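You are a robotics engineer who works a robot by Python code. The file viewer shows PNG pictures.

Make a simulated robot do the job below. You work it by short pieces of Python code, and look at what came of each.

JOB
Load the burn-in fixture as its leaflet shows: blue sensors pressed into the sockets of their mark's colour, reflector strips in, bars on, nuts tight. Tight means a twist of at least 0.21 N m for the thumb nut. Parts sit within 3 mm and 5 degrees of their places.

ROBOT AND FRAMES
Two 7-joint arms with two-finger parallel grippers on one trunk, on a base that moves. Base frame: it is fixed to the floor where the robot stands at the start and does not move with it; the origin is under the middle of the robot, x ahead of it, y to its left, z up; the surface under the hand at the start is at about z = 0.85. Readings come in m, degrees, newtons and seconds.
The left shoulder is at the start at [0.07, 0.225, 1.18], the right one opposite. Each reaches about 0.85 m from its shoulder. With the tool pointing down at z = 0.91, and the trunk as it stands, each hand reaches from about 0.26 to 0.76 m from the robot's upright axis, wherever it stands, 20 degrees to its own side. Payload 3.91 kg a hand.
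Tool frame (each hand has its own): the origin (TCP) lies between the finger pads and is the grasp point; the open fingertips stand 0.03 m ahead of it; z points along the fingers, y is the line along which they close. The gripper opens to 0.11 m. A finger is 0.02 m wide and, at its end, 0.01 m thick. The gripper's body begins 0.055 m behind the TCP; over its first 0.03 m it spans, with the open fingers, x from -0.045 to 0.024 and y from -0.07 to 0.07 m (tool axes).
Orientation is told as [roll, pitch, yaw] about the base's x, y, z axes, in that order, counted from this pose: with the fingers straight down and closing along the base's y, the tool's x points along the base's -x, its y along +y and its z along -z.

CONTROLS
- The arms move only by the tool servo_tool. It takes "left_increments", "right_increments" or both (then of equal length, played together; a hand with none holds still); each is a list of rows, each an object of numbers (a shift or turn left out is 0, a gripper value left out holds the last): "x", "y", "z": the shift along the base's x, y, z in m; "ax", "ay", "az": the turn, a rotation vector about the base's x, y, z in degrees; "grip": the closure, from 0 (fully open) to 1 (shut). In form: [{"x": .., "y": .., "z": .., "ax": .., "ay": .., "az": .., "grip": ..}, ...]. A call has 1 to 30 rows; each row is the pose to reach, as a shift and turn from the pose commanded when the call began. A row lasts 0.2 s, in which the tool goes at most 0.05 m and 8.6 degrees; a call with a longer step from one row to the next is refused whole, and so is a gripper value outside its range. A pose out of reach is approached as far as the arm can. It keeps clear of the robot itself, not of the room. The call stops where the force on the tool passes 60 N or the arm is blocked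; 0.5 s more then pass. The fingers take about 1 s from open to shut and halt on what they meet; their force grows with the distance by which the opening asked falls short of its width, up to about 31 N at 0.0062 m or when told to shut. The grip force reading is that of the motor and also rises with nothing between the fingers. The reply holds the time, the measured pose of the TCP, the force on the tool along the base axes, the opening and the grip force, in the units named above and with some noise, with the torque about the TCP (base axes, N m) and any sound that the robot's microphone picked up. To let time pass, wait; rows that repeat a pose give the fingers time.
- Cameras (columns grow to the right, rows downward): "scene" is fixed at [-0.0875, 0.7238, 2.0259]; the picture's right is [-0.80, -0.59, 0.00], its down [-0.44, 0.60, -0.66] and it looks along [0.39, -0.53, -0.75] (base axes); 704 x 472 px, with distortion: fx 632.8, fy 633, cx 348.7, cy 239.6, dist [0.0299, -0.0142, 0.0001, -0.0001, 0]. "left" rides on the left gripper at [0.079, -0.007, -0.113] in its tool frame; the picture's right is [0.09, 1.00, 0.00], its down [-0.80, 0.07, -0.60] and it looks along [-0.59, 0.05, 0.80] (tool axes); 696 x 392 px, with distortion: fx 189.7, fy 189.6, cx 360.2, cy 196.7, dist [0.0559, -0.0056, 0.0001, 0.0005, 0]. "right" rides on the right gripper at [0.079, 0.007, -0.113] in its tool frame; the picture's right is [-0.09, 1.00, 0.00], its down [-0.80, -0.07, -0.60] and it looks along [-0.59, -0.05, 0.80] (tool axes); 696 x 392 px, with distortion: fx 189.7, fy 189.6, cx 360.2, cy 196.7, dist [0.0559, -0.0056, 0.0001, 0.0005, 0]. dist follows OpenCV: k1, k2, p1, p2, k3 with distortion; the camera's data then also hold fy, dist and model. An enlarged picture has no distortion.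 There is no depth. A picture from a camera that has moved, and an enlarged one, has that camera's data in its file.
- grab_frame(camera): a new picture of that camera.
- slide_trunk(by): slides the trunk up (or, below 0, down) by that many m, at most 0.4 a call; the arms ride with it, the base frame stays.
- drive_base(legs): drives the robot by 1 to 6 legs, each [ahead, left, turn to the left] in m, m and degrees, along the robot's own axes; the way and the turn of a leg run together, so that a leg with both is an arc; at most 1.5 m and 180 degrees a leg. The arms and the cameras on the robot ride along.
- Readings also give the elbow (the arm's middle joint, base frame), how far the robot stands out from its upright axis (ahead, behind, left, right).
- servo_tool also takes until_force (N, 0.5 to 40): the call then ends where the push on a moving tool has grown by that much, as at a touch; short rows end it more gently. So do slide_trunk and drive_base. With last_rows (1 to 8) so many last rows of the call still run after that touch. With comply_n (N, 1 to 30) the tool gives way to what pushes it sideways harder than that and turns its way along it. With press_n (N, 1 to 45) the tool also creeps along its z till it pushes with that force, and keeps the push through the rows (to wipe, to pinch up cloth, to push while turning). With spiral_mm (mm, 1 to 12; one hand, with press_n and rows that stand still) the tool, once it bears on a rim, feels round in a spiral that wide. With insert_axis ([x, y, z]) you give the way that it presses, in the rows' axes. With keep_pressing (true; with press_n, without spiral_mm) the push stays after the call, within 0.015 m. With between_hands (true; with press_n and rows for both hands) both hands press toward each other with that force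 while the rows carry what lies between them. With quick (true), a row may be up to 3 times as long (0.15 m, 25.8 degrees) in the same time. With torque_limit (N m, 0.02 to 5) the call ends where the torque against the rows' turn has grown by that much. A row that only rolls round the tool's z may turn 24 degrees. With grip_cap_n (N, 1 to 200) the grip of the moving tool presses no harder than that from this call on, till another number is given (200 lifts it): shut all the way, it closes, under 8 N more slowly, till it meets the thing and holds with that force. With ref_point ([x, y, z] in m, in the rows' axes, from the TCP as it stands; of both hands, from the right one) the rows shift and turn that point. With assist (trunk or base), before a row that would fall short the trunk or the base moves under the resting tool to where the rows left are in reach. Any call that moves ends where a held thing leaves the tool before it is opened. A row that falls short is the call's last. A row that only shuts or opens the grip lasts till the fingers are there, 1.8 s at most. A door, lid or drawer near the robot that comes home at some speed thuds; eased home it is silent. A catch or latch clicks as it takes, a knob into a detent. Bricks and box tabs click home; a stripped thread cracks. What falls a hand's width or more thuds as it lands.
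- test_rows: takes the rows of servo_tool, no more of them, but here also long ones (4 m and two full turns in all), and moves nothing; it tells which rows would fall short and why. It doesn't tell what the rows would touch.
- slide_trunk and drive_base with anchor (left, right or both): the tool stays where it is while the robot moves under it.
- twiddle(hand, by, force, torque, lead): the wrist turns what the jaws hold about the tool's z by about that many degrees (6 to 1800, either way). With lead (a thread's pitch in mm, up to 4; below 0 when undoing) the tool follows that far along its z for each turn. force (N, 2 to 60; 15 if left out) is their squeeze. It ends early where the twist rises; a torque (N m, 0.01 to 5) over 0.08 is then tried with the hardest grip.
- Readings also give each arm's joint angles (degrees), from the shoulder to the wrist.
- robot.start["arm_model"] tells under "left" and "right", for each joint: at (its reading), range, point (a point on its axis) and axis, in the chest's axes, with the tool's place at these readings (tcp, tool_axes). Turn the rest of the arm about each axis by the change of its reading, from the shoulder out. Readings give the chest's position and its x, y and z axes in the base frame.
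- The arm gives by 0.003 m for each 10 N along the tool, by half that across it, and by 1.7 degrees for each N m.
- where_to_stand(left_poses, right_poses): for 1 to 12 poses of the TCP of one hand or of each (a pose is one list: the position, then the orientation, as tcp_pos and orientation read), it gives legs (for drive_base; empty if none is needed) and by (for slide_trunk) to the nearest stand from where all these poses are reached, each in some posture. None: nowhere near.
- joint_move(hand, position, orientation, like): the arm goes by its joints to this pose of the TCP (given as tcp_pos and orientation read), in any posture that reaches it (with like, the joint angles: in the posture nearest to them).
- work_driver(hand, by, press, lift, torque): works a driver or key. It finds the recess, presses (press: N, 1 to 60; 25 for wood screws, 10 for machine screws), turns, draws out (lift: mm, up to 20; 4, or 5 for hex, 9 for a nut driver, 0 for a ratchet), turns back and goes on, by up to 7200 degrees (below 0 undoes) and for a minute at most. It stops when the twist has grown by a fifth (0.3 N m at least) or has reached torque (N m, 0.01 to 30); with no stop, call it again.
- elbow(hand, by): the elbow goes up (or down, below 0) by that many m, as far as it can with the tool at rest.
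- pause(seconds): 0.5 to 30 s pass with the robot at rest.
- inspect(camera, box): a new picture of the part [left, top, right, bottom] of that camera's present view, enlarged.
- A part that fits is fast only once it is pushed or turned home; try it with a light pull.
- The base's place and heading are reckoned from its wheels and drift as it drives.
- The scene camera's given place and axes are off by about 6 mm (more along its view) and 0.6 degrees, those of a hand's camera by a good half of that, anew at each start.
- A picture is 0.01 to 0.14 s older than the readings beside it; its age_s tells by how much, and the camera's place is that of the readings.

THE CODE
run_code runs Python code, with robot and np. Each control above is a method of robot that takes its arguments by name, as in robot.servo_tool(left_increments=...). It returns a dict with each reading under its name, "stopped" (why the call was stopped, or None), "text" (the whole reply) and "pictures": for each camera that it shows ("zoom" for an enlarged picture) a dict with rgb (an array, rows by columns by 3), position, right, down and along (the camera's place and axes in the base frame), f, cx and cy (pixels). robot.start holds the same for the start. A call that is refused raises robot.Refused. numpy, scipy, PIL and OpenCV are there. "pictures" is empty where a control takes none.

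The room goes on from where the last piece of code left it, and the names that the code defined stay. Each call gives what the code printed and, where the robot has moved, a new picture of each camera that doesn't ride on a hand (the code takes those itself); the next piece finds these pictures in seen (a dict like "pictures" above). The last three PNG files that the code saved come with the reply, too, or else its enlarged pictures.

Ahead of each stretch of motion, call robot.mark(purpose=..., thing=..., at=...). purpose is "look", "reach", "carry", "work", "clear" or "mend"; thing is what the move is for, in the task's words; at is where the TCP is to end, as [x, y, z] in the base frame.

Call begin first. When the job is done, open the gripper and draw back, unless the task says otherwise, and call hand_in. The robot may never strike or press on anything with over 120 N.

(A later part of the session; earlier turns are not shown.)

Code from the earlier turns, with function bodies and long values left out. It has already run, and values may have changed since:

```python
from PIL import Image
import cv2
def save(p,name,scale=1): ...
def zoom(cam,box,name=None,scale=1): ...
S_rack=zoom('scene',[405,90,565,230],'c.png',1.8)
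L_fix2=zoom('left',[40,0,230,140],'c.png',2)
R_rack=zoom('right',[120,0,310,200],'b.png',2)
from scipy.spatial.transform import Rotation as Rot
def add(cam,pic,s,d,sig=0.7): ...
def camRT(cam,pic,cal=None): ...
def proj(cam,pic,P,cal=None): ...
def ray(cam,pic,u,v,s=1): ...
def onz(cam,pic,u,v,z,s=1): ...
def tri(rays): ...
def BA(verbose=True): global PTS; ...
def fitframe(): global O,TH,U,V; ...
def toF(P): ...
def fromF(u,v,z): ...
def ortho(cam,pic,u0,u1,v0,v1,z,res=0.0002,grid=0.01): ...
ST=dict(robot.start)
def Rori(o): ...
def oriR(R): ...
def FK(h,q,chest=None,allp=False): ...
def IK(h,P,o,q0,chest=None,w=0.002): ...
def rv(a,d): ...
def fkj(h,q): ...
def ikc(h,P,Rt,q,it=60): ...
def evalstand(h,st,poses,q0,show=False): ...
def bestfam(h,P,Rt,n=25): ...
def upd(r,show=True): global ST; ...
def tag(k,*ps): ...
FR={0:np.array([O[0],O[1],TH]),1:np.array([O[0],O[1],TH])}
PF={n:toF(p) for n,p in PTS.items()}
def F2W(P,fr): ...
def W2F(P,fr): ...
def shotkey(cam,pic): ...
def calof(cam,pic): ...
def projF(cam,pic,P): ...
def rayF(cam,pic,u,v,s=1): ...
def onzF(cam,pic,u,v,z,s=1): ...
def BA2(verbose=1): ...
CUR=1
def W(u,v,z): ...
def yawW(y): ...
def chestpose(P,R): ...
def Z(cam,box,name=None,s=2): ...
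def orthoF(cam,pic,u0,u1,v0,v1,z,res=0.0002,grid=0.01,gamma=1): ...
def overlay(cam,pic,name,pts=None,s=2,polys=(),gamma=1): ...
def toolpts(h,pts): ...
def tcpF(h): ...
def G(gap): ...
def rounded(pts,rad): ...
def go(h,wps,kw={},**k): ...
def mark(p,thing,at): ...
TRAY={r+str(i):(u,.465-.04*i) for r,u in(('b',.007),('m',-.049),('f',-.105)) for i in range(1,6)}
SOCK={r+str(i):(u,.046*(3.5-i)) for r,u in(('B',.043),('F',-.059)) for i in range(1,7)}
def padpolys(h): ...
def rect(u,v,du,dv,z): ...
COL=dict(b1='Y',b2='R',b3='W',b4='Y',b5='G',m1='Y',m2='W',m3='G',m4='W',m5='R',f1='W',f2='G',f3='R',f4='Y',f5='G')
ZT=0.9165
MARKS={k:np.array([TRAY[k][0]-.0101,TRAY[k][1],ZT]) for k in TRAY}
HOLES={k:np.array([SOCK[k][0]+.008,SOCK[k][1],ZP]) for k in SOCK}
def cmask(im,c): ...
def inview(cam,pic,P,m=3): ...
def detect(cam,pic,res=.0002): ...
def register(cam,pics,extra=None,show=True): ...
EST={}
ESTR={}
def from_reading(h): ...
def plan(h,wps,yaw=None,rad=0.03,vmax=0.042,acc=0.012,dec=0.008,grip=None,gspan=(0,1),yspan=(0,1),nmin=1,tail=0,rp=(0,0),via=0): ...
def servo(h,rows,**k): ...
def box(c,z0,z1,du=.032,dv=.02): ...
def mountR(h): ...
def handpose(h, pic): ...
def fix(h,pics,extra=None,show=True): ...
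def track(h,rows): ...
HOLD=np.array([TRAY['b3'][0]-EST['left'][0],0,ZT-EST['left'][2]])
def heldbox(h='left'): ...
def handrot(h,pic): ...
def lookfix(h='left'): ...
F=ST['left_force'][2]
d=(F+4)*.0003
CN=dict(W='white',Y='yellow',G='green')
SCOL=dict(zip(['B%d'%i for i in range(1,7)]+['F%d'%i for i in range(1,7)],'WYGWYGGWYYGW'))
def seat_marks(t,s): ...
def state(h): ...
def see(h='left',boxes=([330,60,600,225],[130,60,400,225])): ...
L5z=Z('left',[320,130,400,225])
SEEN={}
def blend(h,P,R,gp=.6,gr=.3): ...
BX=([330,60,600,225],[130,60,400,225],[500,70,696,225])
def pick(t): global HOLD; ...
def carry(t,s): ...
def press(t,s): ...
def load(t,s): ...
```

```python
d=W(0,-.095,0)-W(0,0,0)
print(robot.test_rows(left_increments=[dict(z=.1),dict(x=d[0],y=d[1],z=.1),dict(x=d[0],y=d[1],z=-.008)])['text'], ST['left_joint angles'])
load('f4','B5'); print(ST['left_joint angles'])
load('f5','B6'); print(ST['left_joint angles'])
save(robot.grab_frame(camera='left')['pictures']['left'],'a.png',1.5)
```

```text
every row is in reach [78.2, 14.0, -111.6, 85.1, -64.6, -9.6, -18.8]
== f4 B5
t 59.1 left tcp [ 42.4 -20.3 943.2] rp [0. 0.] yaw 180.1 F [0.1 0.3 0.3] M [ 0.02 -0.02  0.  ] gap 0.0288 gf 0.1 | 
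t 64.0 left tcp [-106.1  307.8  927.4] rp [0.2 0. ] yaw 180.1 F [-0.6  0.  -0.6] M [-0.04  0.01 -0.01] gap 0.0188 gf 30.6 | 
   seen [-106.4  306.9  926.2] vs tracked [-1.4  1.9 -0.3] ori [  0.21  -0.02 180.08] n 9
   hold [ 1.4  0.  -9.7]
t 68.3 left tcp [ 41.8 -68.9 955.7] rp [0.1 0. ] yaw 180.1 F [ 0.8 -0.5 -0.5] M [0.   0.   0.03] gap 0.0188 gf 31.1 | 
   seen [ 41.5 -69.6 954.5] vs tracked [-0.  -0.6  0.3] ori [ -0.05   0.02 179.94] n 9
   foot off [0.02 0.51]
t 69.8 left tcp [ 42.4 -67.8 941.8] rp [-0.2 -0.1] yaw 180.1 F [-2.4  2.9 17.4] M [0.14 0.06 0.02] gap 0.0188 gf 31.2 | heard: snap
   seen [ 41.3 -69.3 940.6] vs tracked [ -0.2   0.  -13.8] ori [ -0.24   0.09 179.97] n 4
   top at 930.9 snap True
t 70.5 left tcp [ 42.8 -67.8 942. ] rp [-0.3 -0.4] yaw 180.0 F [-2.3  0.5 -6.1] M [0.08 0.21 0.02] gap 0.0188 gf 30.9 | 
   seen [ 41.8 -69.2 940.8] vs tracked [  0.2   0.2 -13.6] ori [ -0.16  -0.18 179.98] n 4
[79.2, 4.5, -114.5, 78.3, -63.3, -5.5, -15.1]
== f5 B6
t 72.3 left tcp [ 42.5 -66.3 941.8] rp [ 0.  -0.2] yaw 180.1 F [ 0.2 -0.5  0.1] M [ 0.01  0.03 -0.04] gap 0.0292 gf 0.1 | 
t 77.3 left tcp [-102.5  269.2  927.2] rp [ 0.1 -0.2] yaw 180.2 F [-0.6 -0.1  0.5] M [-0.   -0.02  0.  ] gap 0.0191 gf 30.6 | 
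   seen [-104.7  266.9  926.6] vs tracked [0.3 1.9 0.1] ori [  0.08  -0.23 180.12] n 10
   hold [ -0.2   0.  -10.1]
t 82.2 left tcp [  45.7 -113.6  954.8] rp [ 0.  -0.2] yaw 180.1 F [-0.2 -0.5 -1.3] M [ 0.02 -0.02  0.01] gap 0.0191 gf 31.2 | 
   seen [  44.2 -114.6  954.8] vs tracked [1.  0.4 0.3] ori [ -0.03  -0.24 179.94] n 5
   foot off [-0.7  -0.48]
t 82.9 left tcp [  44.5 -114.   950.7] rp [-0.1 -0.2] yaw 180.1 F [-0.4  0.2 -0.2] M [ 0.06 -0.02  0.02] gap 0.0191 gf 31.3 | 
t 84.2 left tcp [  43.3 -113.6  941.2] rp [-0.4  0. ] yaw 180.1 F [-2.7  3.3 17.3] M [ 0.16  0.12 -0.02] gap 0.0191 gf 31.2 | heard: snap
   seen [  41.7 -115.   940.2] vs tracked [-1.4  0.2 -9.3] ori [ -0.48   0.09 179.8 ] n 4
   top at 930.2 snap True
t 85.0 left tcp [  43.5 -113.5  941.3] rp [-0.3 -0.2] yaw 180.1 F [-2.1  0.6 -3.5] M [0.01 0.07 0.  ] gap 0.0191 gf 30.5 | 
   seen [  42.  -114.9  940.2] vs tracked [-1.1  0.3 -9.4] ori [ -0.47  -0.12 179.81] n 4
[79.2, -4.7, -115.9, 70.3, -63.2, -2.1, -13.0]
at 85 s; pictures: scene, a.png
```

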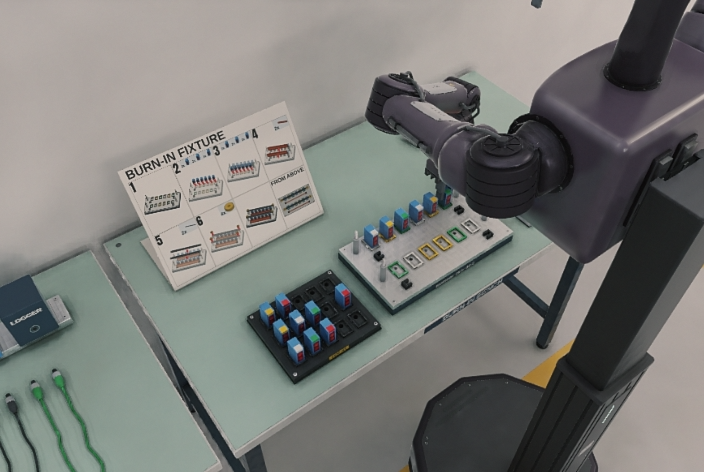

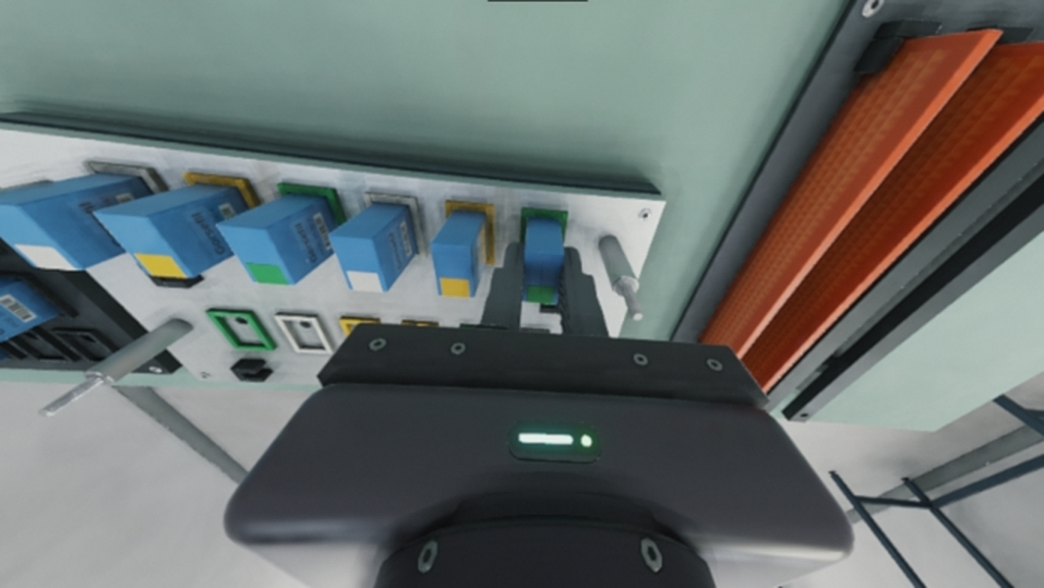

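```python
see.__defaults__=('left',([330,70,600,225],[130,70,400,225],[220,0,500,120]))
def load(t,s):
    print('==',t,s); EST['left'][1]+=.0012; pick(t); carry(t,s); press(t,s)
load('m3','F1'); load('m2','F2')
save(robot.grab_frame(camera='left')['pictures']['left'],'a.png',1.5)
```

```text
== m3 F1
t 85.8 left tcp [  42.8 -115.   943.8] rp [-0.1  0.2] yaw 180.1 F [ 0.6  0.3 -0.3] M [ 0.01 -0.02 -0.05] gap 0.0289 gf 0.0 | 
t 91.8 left tcp [-47.1 344.6 928.3] rp [0. 0.] yaw 180.0 F [-0.1  0.4  0.2] M [-0.02 -0.02  0.  ] gap 0.0188 gf 30.9 | 
   seen [-48.9 343.6 927.5] vs tracked [ 0.1 -1.4  1. ] ori [  0.08   0.17 179.96] n 9
   hold [ -0.2   0.  -11. ]
t 95.1 left tcp [-57.2 114.1 956.7] rp [-0.1  0. ] yaw 180.0 F [ 0.6 -0.1 -0.3] M [-0.02  0.04  0.02] gap 0.0188 gf 31.3 | 
   seen [-59.1 113.8 956.5] vs tracked [-0.3 -1.2  1. ] ori [  0.07   0.29 179.95] n 9
   foot off [-0.04  1.25]
t 96.3 left tcp [-57.7 116.6 952.9] rp [ 0.  -0.1] yaw 180.0 F [-1.2 -0.4  0.9] M [-0.02  0.07  0.03] gap 0.0188 gf 30.7 | 
t 97.7 left tcp [-58.  115.7 943.1] rp [-0.1  0.2] yaw 180.0 F [-2.5  1.5 17.8] M [0.11 0.09 0.03] gap 0.0188 gf 30.9 | heard: snap
   seen [-59.4 115.1 942.3] vs tracked [-0.5 -0.5 -8.2] ori [  0.03   0.22 179.92] n 8
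   top at 931.3 snap True
t 98.4 left tcp [-57.7 116.  943.2] rp [ 0.2 -0.2] yaw 180.0 F [-0.6 -2.8 -7.7] M [-0.1   0.09 -0.05] gap 0.0188 gf 31.0 | 
   seen [-59.1 115.4 942.5] vs tracked [-0.1 -0.2 -8. ] ori [  0.23  -0.09 179.94] n 7
== m2 F2
t 100.1 left tcp [-57.8 115.8 943.3] rp [ 0.1 -0.2] yaw 180.0 F [ 1.  -2.1 -1.3] M [-0.01 -0.01  0.  ] gap 0.0286 gf 0.1 | 
t 104.8 left tcp [-47.5 384.8 926.7] rp [-0.2  0. ] yaw 180.0 F [1.  0.2 0.9] M [-0.01  0.02 -0.01] gap 0.0186 gf 30.6 | 
   seen [-49.2 383.6 926.4] vs tracked [-0.2 -1.4 -0.1] ori [ -0.11   0.05 179.88] n 6
   hold [ 0.2  0.  -9.9]
t 109.2 left tcp [-58.   69.5 955.3] rp [-0.2 -0.1] yaw 180.0 F [-0.   1.  -0.3] M [-0.01 -0.03  0.02] gap 0.0186 gf 31.0 | 
   seen [-59.   67.9 953.9] vs tracked [ 0.2 -1.1 -0.5] ori [ -0.21   0.07 179.91] n 7
   foot off [-0.29  0.9 ]
t 110.2 left tcp [-58.1  69.7 950.7] rp [-0.1  0.1] yaw 180.0 F [ 0.7 -0.5  0.1] M [-0.05 -0.04 -0.01] gap 0.0186 gf 30.7 | 
t 111.7 left tcp [-58.5  69.7 941.1] rp [-0.1  0.3] yaw 180.1 F [-0.1  1.6 17.4] M [ 0.02 -0.02  0.02] gap 0.0186 gf 30.9 | heard: snap
   seen [-59.5  68.7 940.3] vs tracked [-0.1 -0.5 -9.1] ori [ -0.04   0.26 179.97] n 7
   top at 930.4 snap True
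t 112.4 left tcp [-58.3  69.9 941.1] rp [ 0.  -0.2] yaw 180.1 F [ 1.1 -1.5 -8.2] M [-0.19 -0.03  0.01] gap 0.0186 gf 31.0 | 
   seen [-59.3  68.8 940.4] vs tracked [ 0.1 -0.4 -9. ] ori [  0.08   0.07 179.98] n 6
at 112 s; pictures: scene, a.png
```

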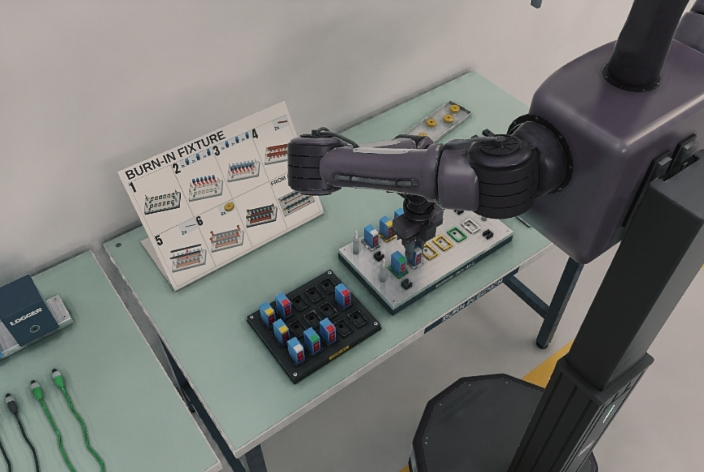

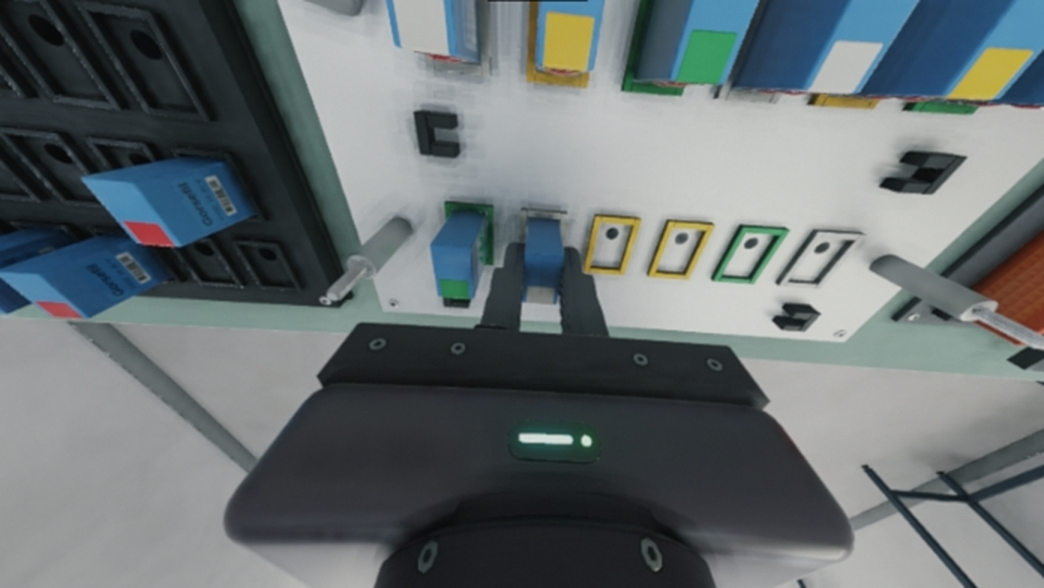

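```python
HP=[]
def holderpics():
    h='left'
    for nm,P in (('BL',[-.003,.125,.89]),('BR',[-.003,-.125,.89]),('FL',[-.105,.125,.89]),('FR',[-.105,-.125,.89])):
        full=robot.grab_frame(camera=h)['pictures'][h]; full['stand']=CUR
        u,v=projF(h,full,np.array(P))
        if 30<u<666 and 20<v<225: HP.append((nm,Z(h,[int(max(0,u-45)),int(max(0,v-26)),int(min(696,u+45)),int(v+26)])))
holderpics()
def press(t,s):
    h='left'; u,v=SOCK[s]; P,R=SEEN[h]
    b=W2F(W(*P)+R[:,2]*.062,FR[CUR]); err=np.array([u-HOLD[0]-b[0],v-b[1]]); print('   foot off',np.round(err*1000,2))
    mark('work','press the blue sensor into its socket and try it with a light pull',(u,v,.9415))
    if np.abs(err).max()>.0007: go(h,[(EST[h][0]+err[0]*.8,EST[h][1]+err[1]*.8,.9395-HOLD[2])],yaw=180,vmax=.004,nmin=2)
    e=EST[h].copy()
    r=servo(h,[dict(z=0)]*6,press_n=20); snap='snap' in r['text']
    EST[h]=e; P,R,n=see(h); top=P[2]+HOLD[2]; print('   top at',round(top*1000,1),'snap',snap)
    assert snap and top<.9328
    d=(ST['left_force'][2]+5)*.00037
    r=upd(robot.servo_tool(left_increments=[dict(z=d*.4),dict(z=d*.8),dict(z=d)]),False); print(state(h))
    P2,R,n=see(h); assert P2[2]-P[2]<.0008 and ST['left_force'][2]<-1.5
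    EST[h]=np.array([e[0],e[1],P2[2]-ST['left_force'][2]*.0003])
    seat_marks(t,s)
def load(t,s): print('==',t,s); pick(t); carry(t,s); press(t,s); holderpics()
load('b1','F3'); load('m1','F4')
save(robot.grab_frame(camera='left')['pictures']['left'],'a.png',1.5)
```

```text
== b1 F3
t 114.4 left tcp [-57.4  71.4 942.4] rp [ 0.2 -0.1] yaw 180.0 F [-0.  -0.2 -0.3] M [0. 0. 0.] gap 0.0287 gf 0.0 | 
t 119.6 left tcp [  6.8 427.  926.4] rp [-0.1  0. ] yaw 180.0 F [-0.2 -0.2  0.4] M [ 0.    0.03 -0.01] gap 0.0189 gf 31.3 | 
   seen [  6.9 426.1 926.3] vs tracked [-0.1  1.1 -0.2] ori [ -0.11   0.24 179.97] n 1
Traceback (most recent call last):
  File "code34", line 25, in <module>
    load('b1','F3'); load('m1','F4')
    ~~~~^^^^^^^^^^^
  File "code34", line 24, in load
    def load(t,s): print('==',t,s); pick(t); carry(t,s); press(t,s); holderpics()
                                    ~~~~^^^
  File "code31", line 15, in pick
    P,R,n=see(h,BX); assert n>=2 and np.abs(P-EST[h]).max()<.0025
                            ^^^^^^^^^^^^^^^^^^^^^^^^^^^^^^^^^^^^^
AssertionError
at 120 s; pictures: scene, 208_zoom.png, 209_zoom.png, 210_zoom.png
```

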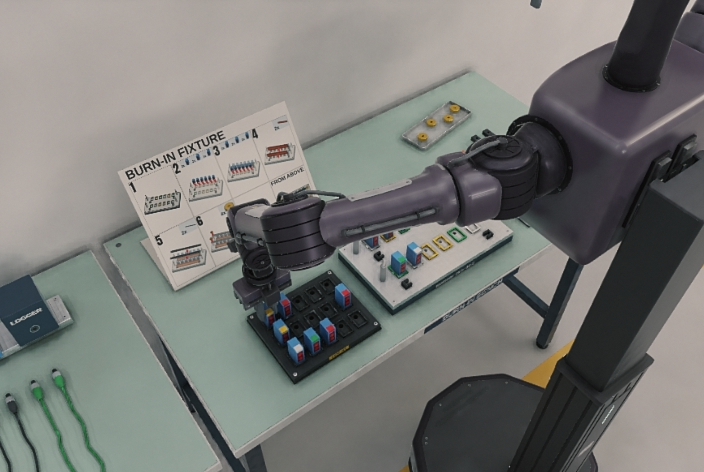

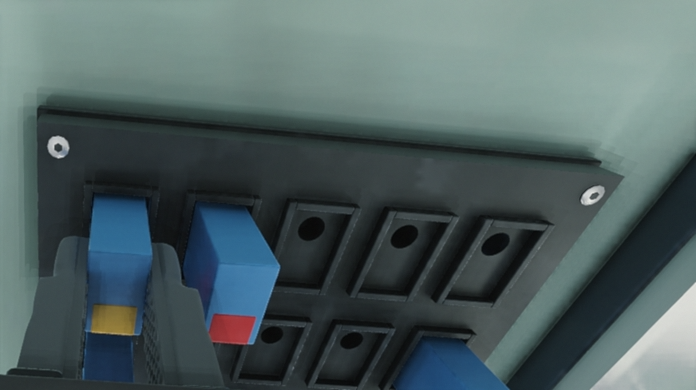

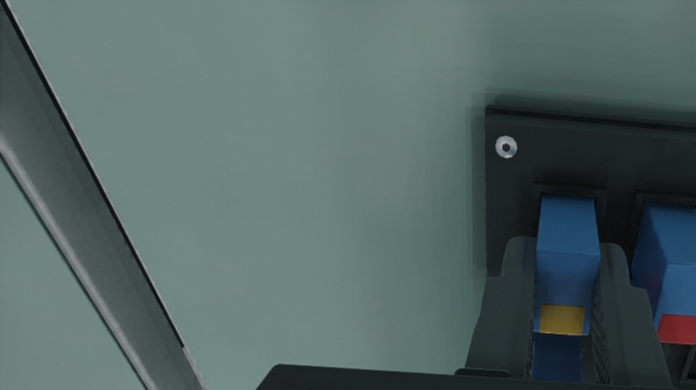

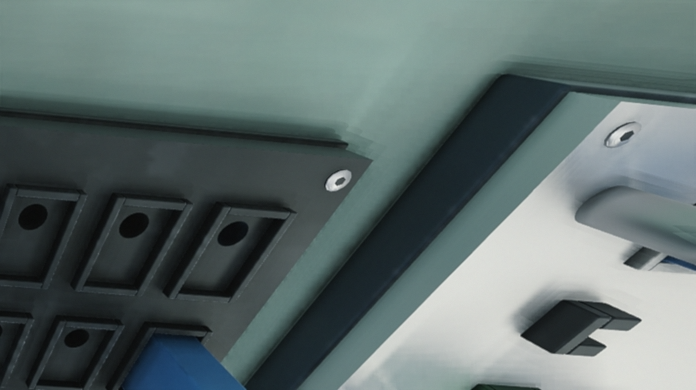

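```python
from scipy.ndimage import binary_fill_holes
detect0=detect
def detect(cam,pic,res=.0002):
    out=detect0(cam,pic,res)
    for k in('yBL','yBR','yFL','yFR'):
        P=PF[k]
        if not inview(cam,pic,rect(P[0],P[1],.014,.014,P[2])): continue
        im=orthoF(cam,pic,P[0]-.008,P[0]+.008,P[1]-.008,P[1]+.008,P[2]-.0005,.0001,0).astype(np.float32).mean(2)
        m=binary_fill_holes(im>(np.percentile(im,90)+np.percentile(im,30))/2*.85)
        n,lab,st,cen=cv2.connectedComponentsWithStats(m.astype(np.uint8))
        if n<2: continue
        i=1+np.argmax(st[1:,4])
        if 68<st[i,2]<92 and 68<st[i,3]<92 and .72<st[i,4]/st[i,2]/st[i,3]<.85:
            Q=P-[0,0,.0005]; out[k]=(Q,projF(cam,pic,[P[0]+.008-cen[i,1]*.0001,P[1]+.008-cen[i,0]*.0001,Q[2]]))
    return out
P,R,n=see('left',BX); assert n>=3
blend('left',P,R,.4); ax=W2F(W(*P)+R[:,2]*.035,FR[CUR]); HOLD=np.array([TRAY['b1'][0]-ax[0],0,ZT-P[2]]); print(HOLD)
carry('b1','F3'); press('b1','F3'); holderpics()
load('m1','F4')
save(robot.grab_frame(camera='left')['pictures']['left'],'a.png',1.5)
```

```text
seen [  6.5 425.7 925. ] vs tracked [-0.5  0.7 -1.5] ori [ -0.13   0.25 179.93] n 5
[ 0.0004  0.     -0.0085]
t 124.4 left tcp [-58.1  22.6 955.8] rp [ 0.2 -0.3] yaw 180.1 F [ 0.9  0.9 -0.6] M [ 0.03  0.01 -0.04] gap 0.0189 gf 31.4 | 
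   seen [-59.   22.1 953.8] vs tracked [ 0.4 -0.9  0.7] ori [  0.07  -0.21 180.01] n 7
   foot off [-0.15  0.99]
t 125.1 left tcp [-59.6  24.5 949.9] rp [ 0.3 -0.3] yaw 180.1 F [-0.3 -0.6  0.9] M [-0.12 -0.03 -0.03] gap 0.0189 gf 30.6 | 
t 126.8 left tcp [-58.9  24.2 941.4] rp [ 0.  -0.1] yaw 179.8 F [-4.9 -0.1 17.8] M [0.12 0.04 0.03] gap 0.0189 gf 30.6 | heard: snap
   seen [-59.8  23.1 940.6] vs tracked [-0.5 -0.2 -7.5] ori [  0.02  -0.1  179.86] n 5
   top at 932.0 snap True
t 127.5 left tcp [-58.5  24.4 941.6] rp [ 0.2 -0.6] yaw 179.9 F [-2.8 -2.1 -5.3] M [-0.13  0.12 -0.02] gap 0.0189 gf 30.7 | 
   seen [-59.4  23.3 940.7] vs tracked [-0.1  0.  -7.3] ori [  0.2   -0.47 179.9 ] n 5
== m1 F4
t 129.2 left tcp [-58.3  24.  941.9] rp [ 0.2 -0.6] yaw 179.9 F [ 0.7 -0.8  0. ] M [ 0.01 -0.02  0.04] gap 0.0290 gf 0.1 | 
t 134.5 left tcp [-49.1 426.9 927.3] rp [ 0.3 -0.1] yaw 180.0 F [0.1 0.4 0. ] M [0.   0.02 0.01] gap 0.0189 gf 30.6 | 
   seen [-49.7 426.6 925.8] vs tracked [-0.7  1.6 -0.7] ori [  0.2   -0.11 179.93] n 2
   hold [ 0.7  0.  -9.3]
t 139.2 left tcp [-58.4 -23.5 955.1] rp [-0.1 -0.1] yaw 180.0 F [ 0.4  0.3 -0.4] M [ 0.02 -0.    0.04] gap 0.0189 gf 30.7 | 
   seen [-60.3 -24.8 954.2] vs tracked [-0.6 -1.8  0.5] ori [ -0.15   0.04 179.95] n 8
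   foot off [0.52 1.67]
t 140.0 left tcp [-57.4 -22.6 949.9] rp [ 0.  -0.2] yaw 180.0 F [-0.8 -0.1  0.6] M [0.03 0.02 0.05] gap 0.0189 gf 31.5 | 
t 141.3 left tcp [-57.5 -22.  941.4] rp [-0.2 -0.1] yaw 180.0 F [-2.3  1.4 18.9] M [0.1  0.06 0.01] gap 0.0189 gf 31.2 | heard: snap
   seen [-59.4 -23.1 940.4] vs tracked [ 0.2 -0.4 -8.3] ori [ -0.18  -0.08 179.99] n 5
   top at 931.2 snap True
t 142.1 left tcp [-57.4 -21.6 941.5] rp [ 0.1 -0.2] yaw 180.0 F [-0.2 -2.8 -5.2] M [-0.16  0.04 -0.02] gap 0.0189 gf 31.0 | 
   seen [-59.2 -23.  940.6] vs tracked [ 0.5 -0.2 -8.2] ori [  0.    -0.18 179.96] n 6
at 142 s; pictures: scene, a.png
```

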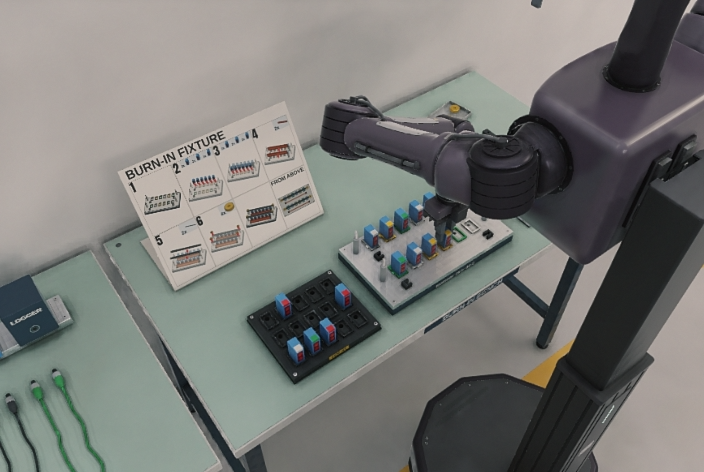

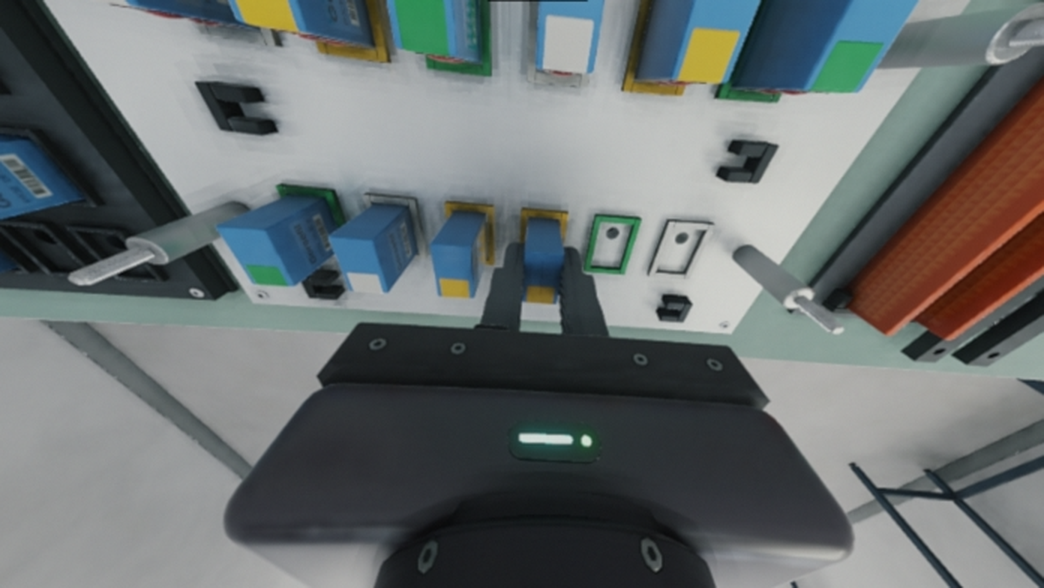

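```python
def load(t,s):
    print('==',t,s); EST['left'][1]+=.0008; pick(t); EST['left'][1]-=.0013; carry(t,s); press(t,s); holderpics()
d=W(0,-.095,0)-W(0,0,0)
print(robot.test_rows(left_increments=[dict(z=.1),dict(x=d[0],y=d[1],z=.1),dict(x=d[0],y=d[1],z=-.008)])['text'], ST['left_joint angles'])
load('f2','F5'); load('f1','F6')
save(robot.grab_frame(camera='left')['pictures']['left'],'a.png',1.5)
```

```text
every row is in reach [78.8, 15.6, -117.1, 103.9, -62.7, -17.5, -3.5]
== f2 F5
t 143.8 left tcp [-60.1 -21.6 941. ] rp [ 0.1 -0.2] yaw 180.0 F [ 0.2 -0.4  0. ] M [-0.02  0.02 -0.02] gap 0.0290 gf 0.1 | 
t 149.2 left tcp [-104.   384.5  928.4] rp [0. 0.] yaw 180.5 F [-0.9 -1.1 -0.4] M [ 0.04 -0.03 -0.01] gap 0.0187 gf 30.6 | 
   seen [-104.9  385.1  927. ] vs tracked [0.1 0.1 0.5] ori [  0.18   0.13 180.4 ] n 5
   hold [ -0.2   0.  -10.5]
t 154.3 left tcp [-57.  -67.9 957.5] rp [ 0.  -0.2] yaw 179.9 F [ 0.3  0.3 -0.1] M [0.01 0.03 0.01] gap 0.0187 gf 31.2 | 
   seen [-58.4 -68.5 955.4] vs tracked [0.5 0.5 0.4] ori [ -0.17  -0.18 180.  ] n 5
   foot off [-0.28 -0.65]
t 155.8 left tcp [-58.1 -67.7 943. ] rp [-0.1  0. ] yaw 179.9 F [-0.9  0.  18. ] M [0.09 0.05 0.02] gap 0.0187 gf 31.2 | heard: snap
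   seen [-58.6 -69.1 941.3] vs tracked [ -0.   -0.4 -14. ] ori [ -0.07   0.08 180.  ] n 5
   top at 930.8 snap True
t 156.6 left tcp [-57.7 -67.6 943.1] rp [ 0.  -0.3] yaw 179.9 F [-1.2 -2.1 -5.4] M [-0.12  0.05 -0.03] gap 0.0187 gf 31.0 | 
   seen [-58.3 -69.  941.3] vs tracked [  0.3  -0.3 -14. ] ori [  0.03  -0.22 179.99] n 4
== f1 F6
t 158.2 left tcp [-58.3 -68.8 942.6] rp [ 0.  -0.2] yaw 179.9 F [-0.2  0.5 -0.6] M [0.01 0.01 0.03] gap 0.0288 gf 0.0 | 
t 163.8 left tcp [-103.7  426.   926.8] rp [-0.3  0. ] yaw 179.9 F [-0.4  0.3 -0.2] M [0.01 0.01 0.02] gap 0.0187 gf 30.8 | 
   seen [-104.4  425.6  926.5] vs tracked [0.6 0.6 0. ] ori [ -0.28   0.12 179.91] n 5
   hold [ -0.7   0.  -10. ]
t 169.3 left tcp [ -57.7 -113.4  955.2] rp [ 0.1 -0.1] yaw 180.0 F [ 0.7 -0.1  0.3] M [-0.01 -0.03 -0.02] gap 0.0187 gf 30.7 | 
   seen [ -58.7 -114.4  954.4] vs tracked [-0.3  0.6 -0.1] ori [  0.15  -0.02 179.93] n 3
   foot off [ 0.36 -0.42]
t 170.8 left tcp [ -56.4 -113.4  941.2] rp [0.  0.2] yaw 179.9 F [ 0.3  0.9 19.1] M [ 0.16 -0.    0.01] gap 0.0187 gf 30.5 | heard: snap
   seen [ -58.8 -114.9  939.8] vs tracked [ -0.2  -0.3 -14.7] ori [  0.02   0.32 179.84] n 3
   top at 929.8 snap True
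t 171.7 left tcp [ -56.1 -113.2  941.2] rp [0.1 0. ] yaw 179.9 F [ 0.9 -1.7 -7.3] M [-0.11 -0.1  -0.01] gap 0.0187 gf 30.9 | 
   seen [ -58.5 -114.8  940. ] vs tracked [  0.   -0.1 -14.5] ori [  0.23   0.09 179.88] n 3
at 172 s; pictures: scene, a.png
```

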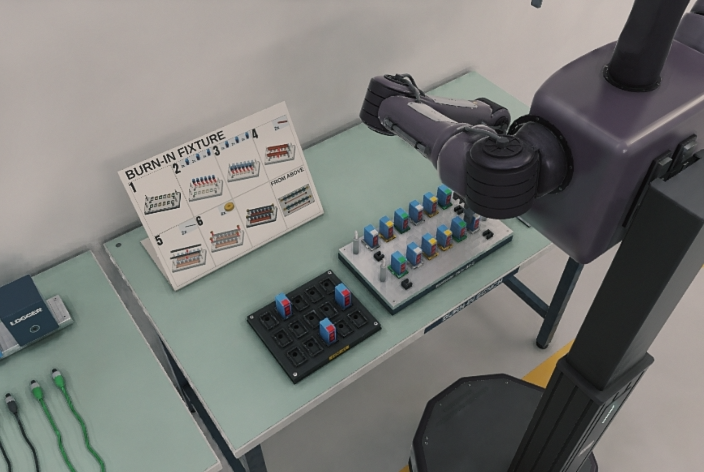

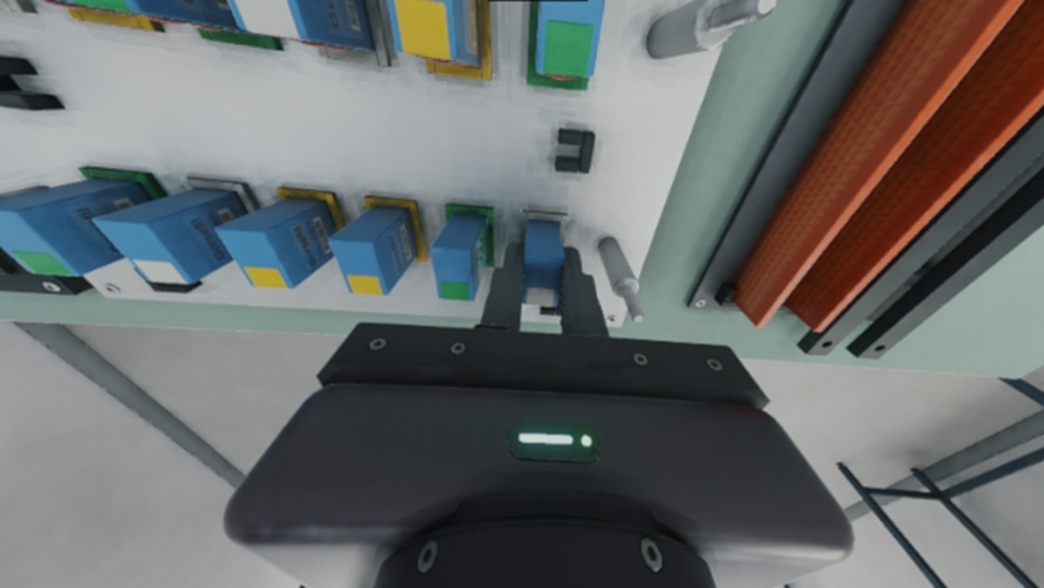

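```python
L6=Z('left',[440,100,696,250],'a.png',2)
R2r=Z('right',[300,0,430,145]); 
R2a=Z('right',[310,0,410,60]); R2b=Z('right',[320,90,410,150])
Image.fromarray(np.vstack([R2a['rgb'],R2b['rgb']]).astype(np.uint8)).resize((1044,1170),Image.LANCZOS).save('b.png')
print([n for n,p in HP])
ims=[orthoF('left',p,(-.003 if n[0]=='B' else -.105)-.02,(-.003 if n[0]=='B' else -.105)+.02,(.125 if n[1]=='L' else -.125)-.02,(.125 if n[1]=='L' else -.125)+.02,.8937,res=.00012,gamma=.6)[:333,:333] for n,p in HP]
ims=ims[:16]+[np.zeros_like(ims[0])]*(16-len(ims[:16]))
Image.fromarray(np.vstack([np.hstack(ims[i:i+4]) for i in range(0,16,4)])).save('c.png')
```

```text
['BL', 'BR', 'FL', 'FR', 'BL', 'BR', 'FL', 'FR', 'BL', 'BR', 'FL', 'FR', 'BL', 'BR', 'FL', 'FR', 'BR', 'FL', 'FR']
at 172 s; pictures: a.png, b.png, c.png
```

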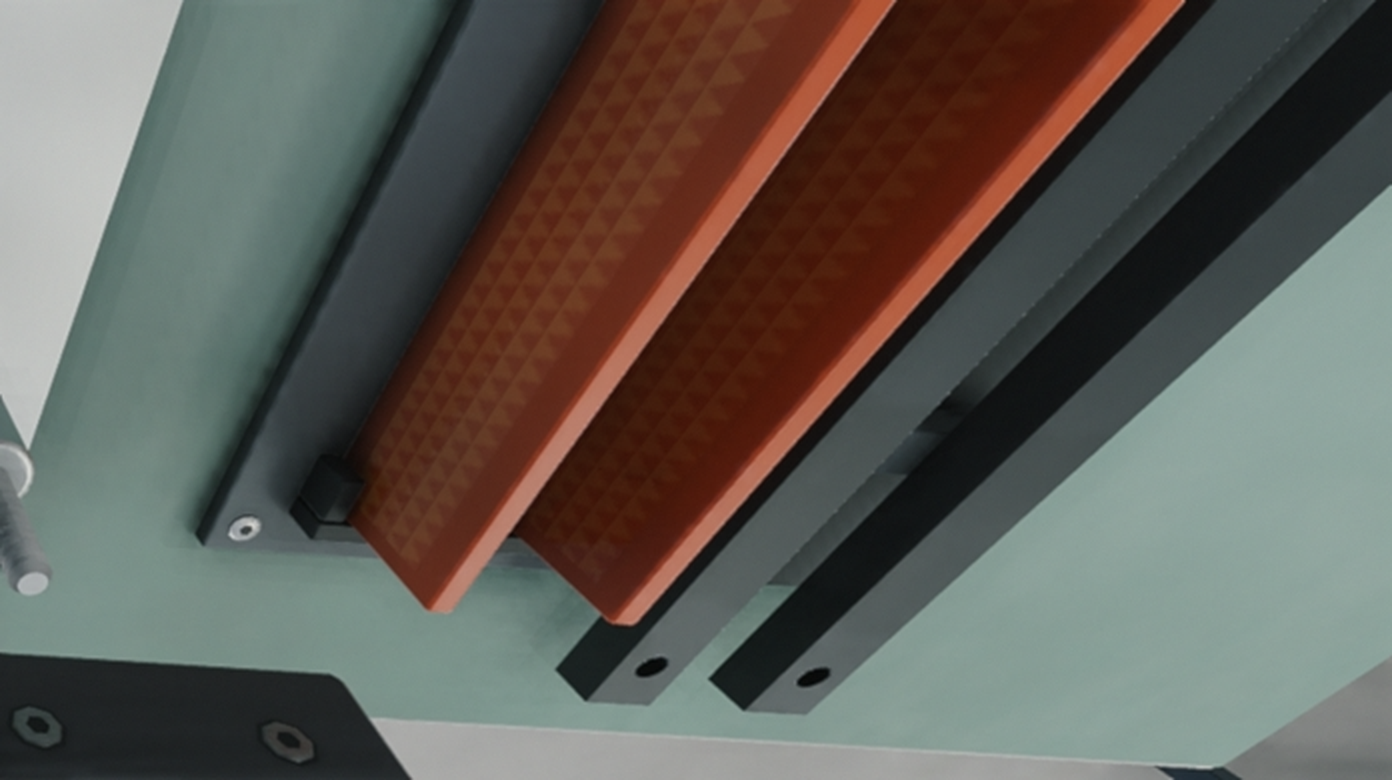

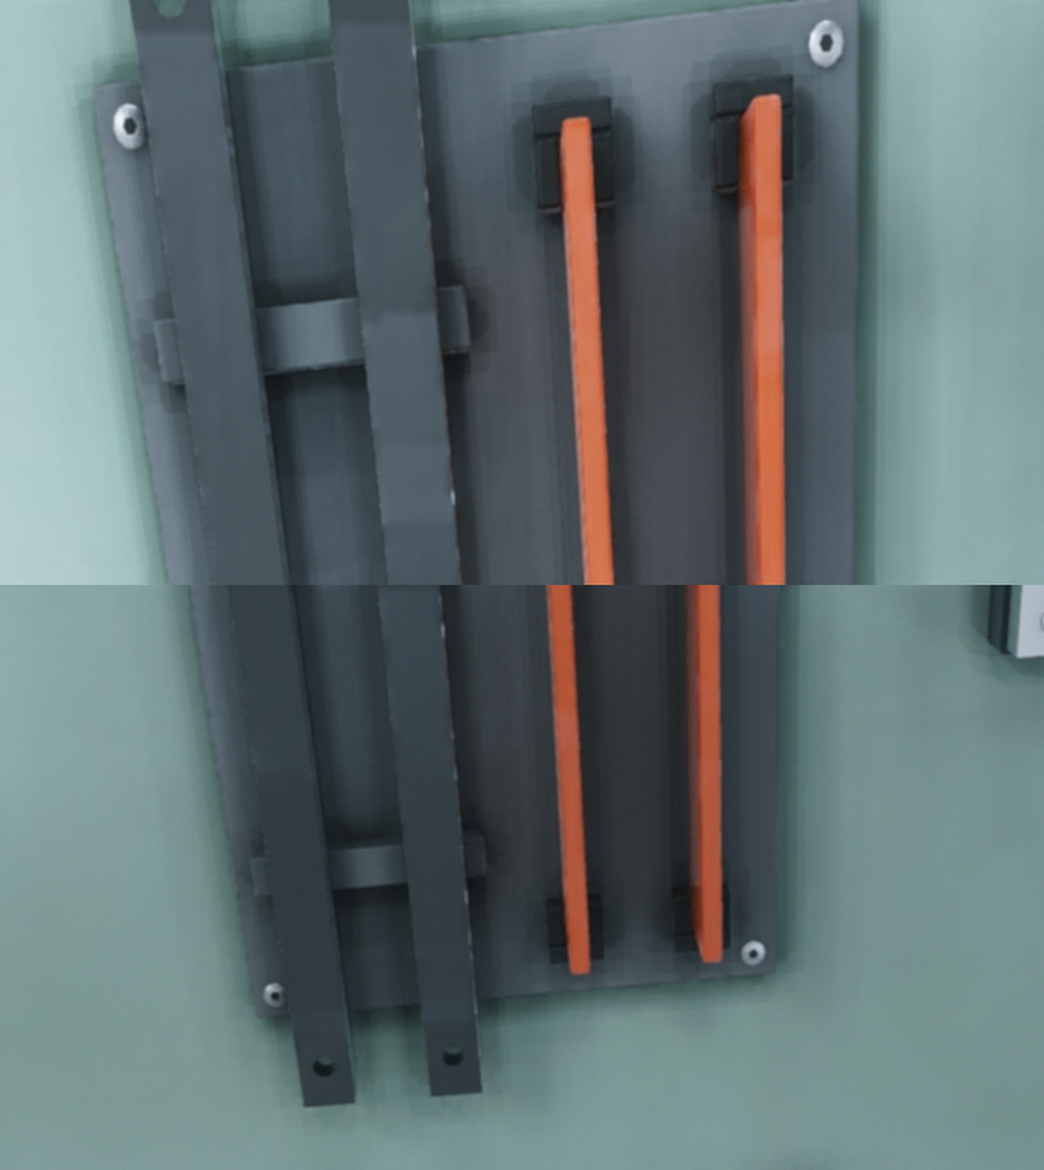

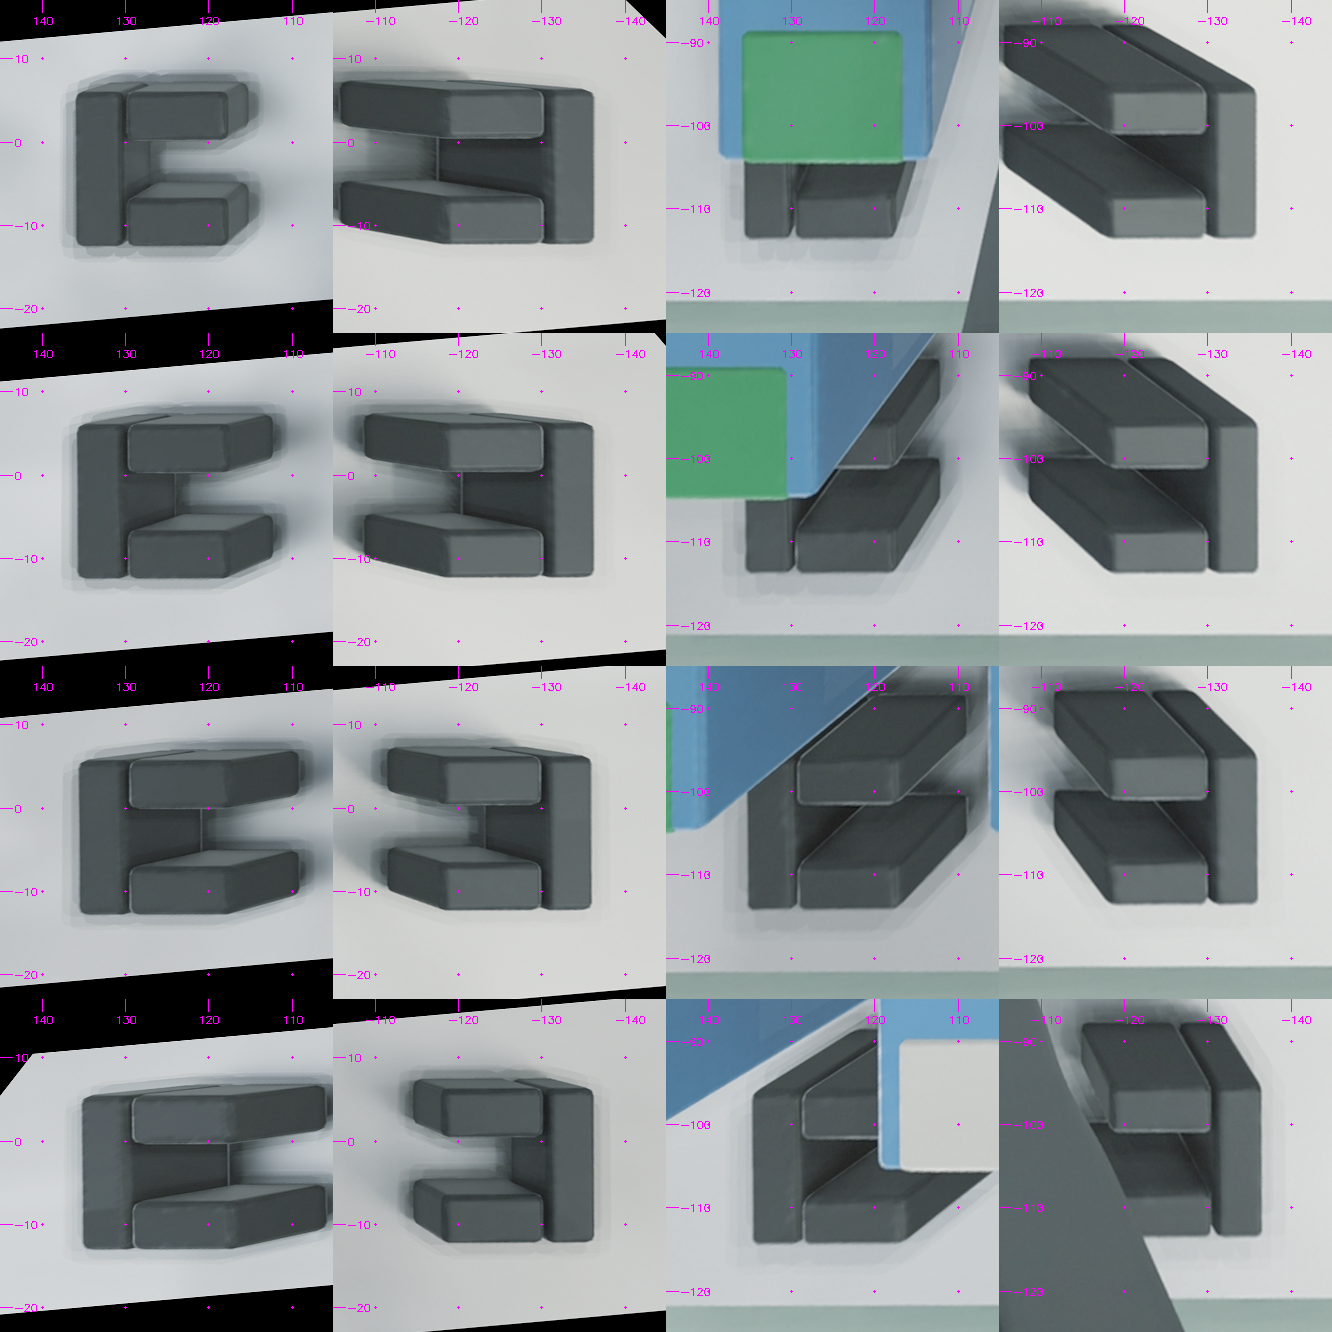

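```python
R2f=Z('right',[400,0,620,115]); 
def px(u,v,s): return np.array([(u+.5)/s-.5,(v+.5)/s-.5])
print(list(detect('right',R2f)))
register('right',[R2f,R2a,R2b],extra=[(R2b,dict(rk=(PF['rk'],px(753,952-585,1.5))))])
overlay('right',R2f,'a.png')
def T3(*obs):
    rs=[rayF(c,p,u,v,s) for c,p,u,v,s in obs]; P=tri(rs)
    return P,[round(float(np.linalg.norm(np.cross(P-t,d))*1000),1) for t,d in rs]
print('s1 near',*T3(('left',L6,442,610,2),('right',R2a,767,97,1.5)))
print('s2 near',*T3(('left',L6,623,622,2),('right',R2a,576,120,1.5)))
print('screw near',*T3(('left',L6,244,528,2),('right',R2a,826,42,1.5)))
print('s1 far',*T3(('right',R2b,711,376,1.5),('scene',S_rack,498,369,1.8),('right',R_rack,803,482,2),('left',L_fix2,183,391,2)))
print('s2 far',*T3(('right',R2b,580,387,1.5),('scene',S_rack,568,332,1.8),('right',R_rack,711,462,2)))
print('h1 far',*T3(('right',R2b,452,470,1.5),('scene',S_rack,584,292,1.8),('right',R_rack,653,491,2)))
print('h2 far',*T3(('right',R2b,323,481,1.5),('scene',S_rack,652,257,1.8),('right',R_rack,561,472,2)))
for z in(.876,.878): print(onzF('left',L6,651,666,z,2),onzF('left',L6,813,676,z,2))
print('bar1 corner top/bottom',onzF('left',L6,587,701,.877,2),onzF('left',L6,651,705,.877,2),[onzF('left',L6,556,669,z,2) for z in(.863,.865,.867)])
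print('screws',onzF('right',R2a,129,125,.8535,1.5),onzF('right',R2b,274,409,.8535,1.5))
Image.fromarray(np.vstack([orthoF('right',R2b,.11,.2,-.44,-.25,.877,res=.00016,gamma=.6),orthoF('right',R2a,-.14,-.05,-.44,-.25,.877,res=.00016,gamma=.6)])).save('b.png')
```

```text
['kB3', 'kB5', 'kB6']
true-read [ 0.14 -0.58  1.57] rot [-0.02 -0.01  0.01] n [['kB3', 'kB5', 'kB6'], ['rk']] rms 0.46
s1 near [-0.1088 -0.2811  0.8974] [0.5, 0.5]
s2 near [-0.109  -0.3231  0.897 ] [0.2, 0.2]
screw near [-0.1216 -0.2629  0.8539] [0.2, 0.2]
s1 far [ 0.151  -0.2815  0.8962] [0.1, 0.3, 0.4, 0.4]
s2 far [ 0.1506 -0.3236  0.8965] [0.1, 0.2, 0.3]
h1 far [ 0.1814 -0.3677  0.8771] [0.4, 0.4, 0.1]
h2 far [ 0.1816 -0.4119  0.8763] [0.4, 0.6, 0.3]
[-0.1402 -0.3686  0.876 ] [-0.1402 -0.4129  0.876 ]
[-0.1384 -0.3657  0.878 ] [-0.1384 -0.4096  0.878 ]
bar1 corner top/bottom [-0.153  -0.3589  0.877 ] [-0.1531 -0.3767  0.877 ] [array([-0.1553, -0.3621,  0.863 ]), array([-0.1535, -0.3594,  0.865 ]), array([-0.1516, -0.3568,  0.867 ])]
screws [-0.1221 -0.4275  0.8535] [ 0.1627 -0.428   0.8535]
at 172 s; pictures: a.png, b.png
```

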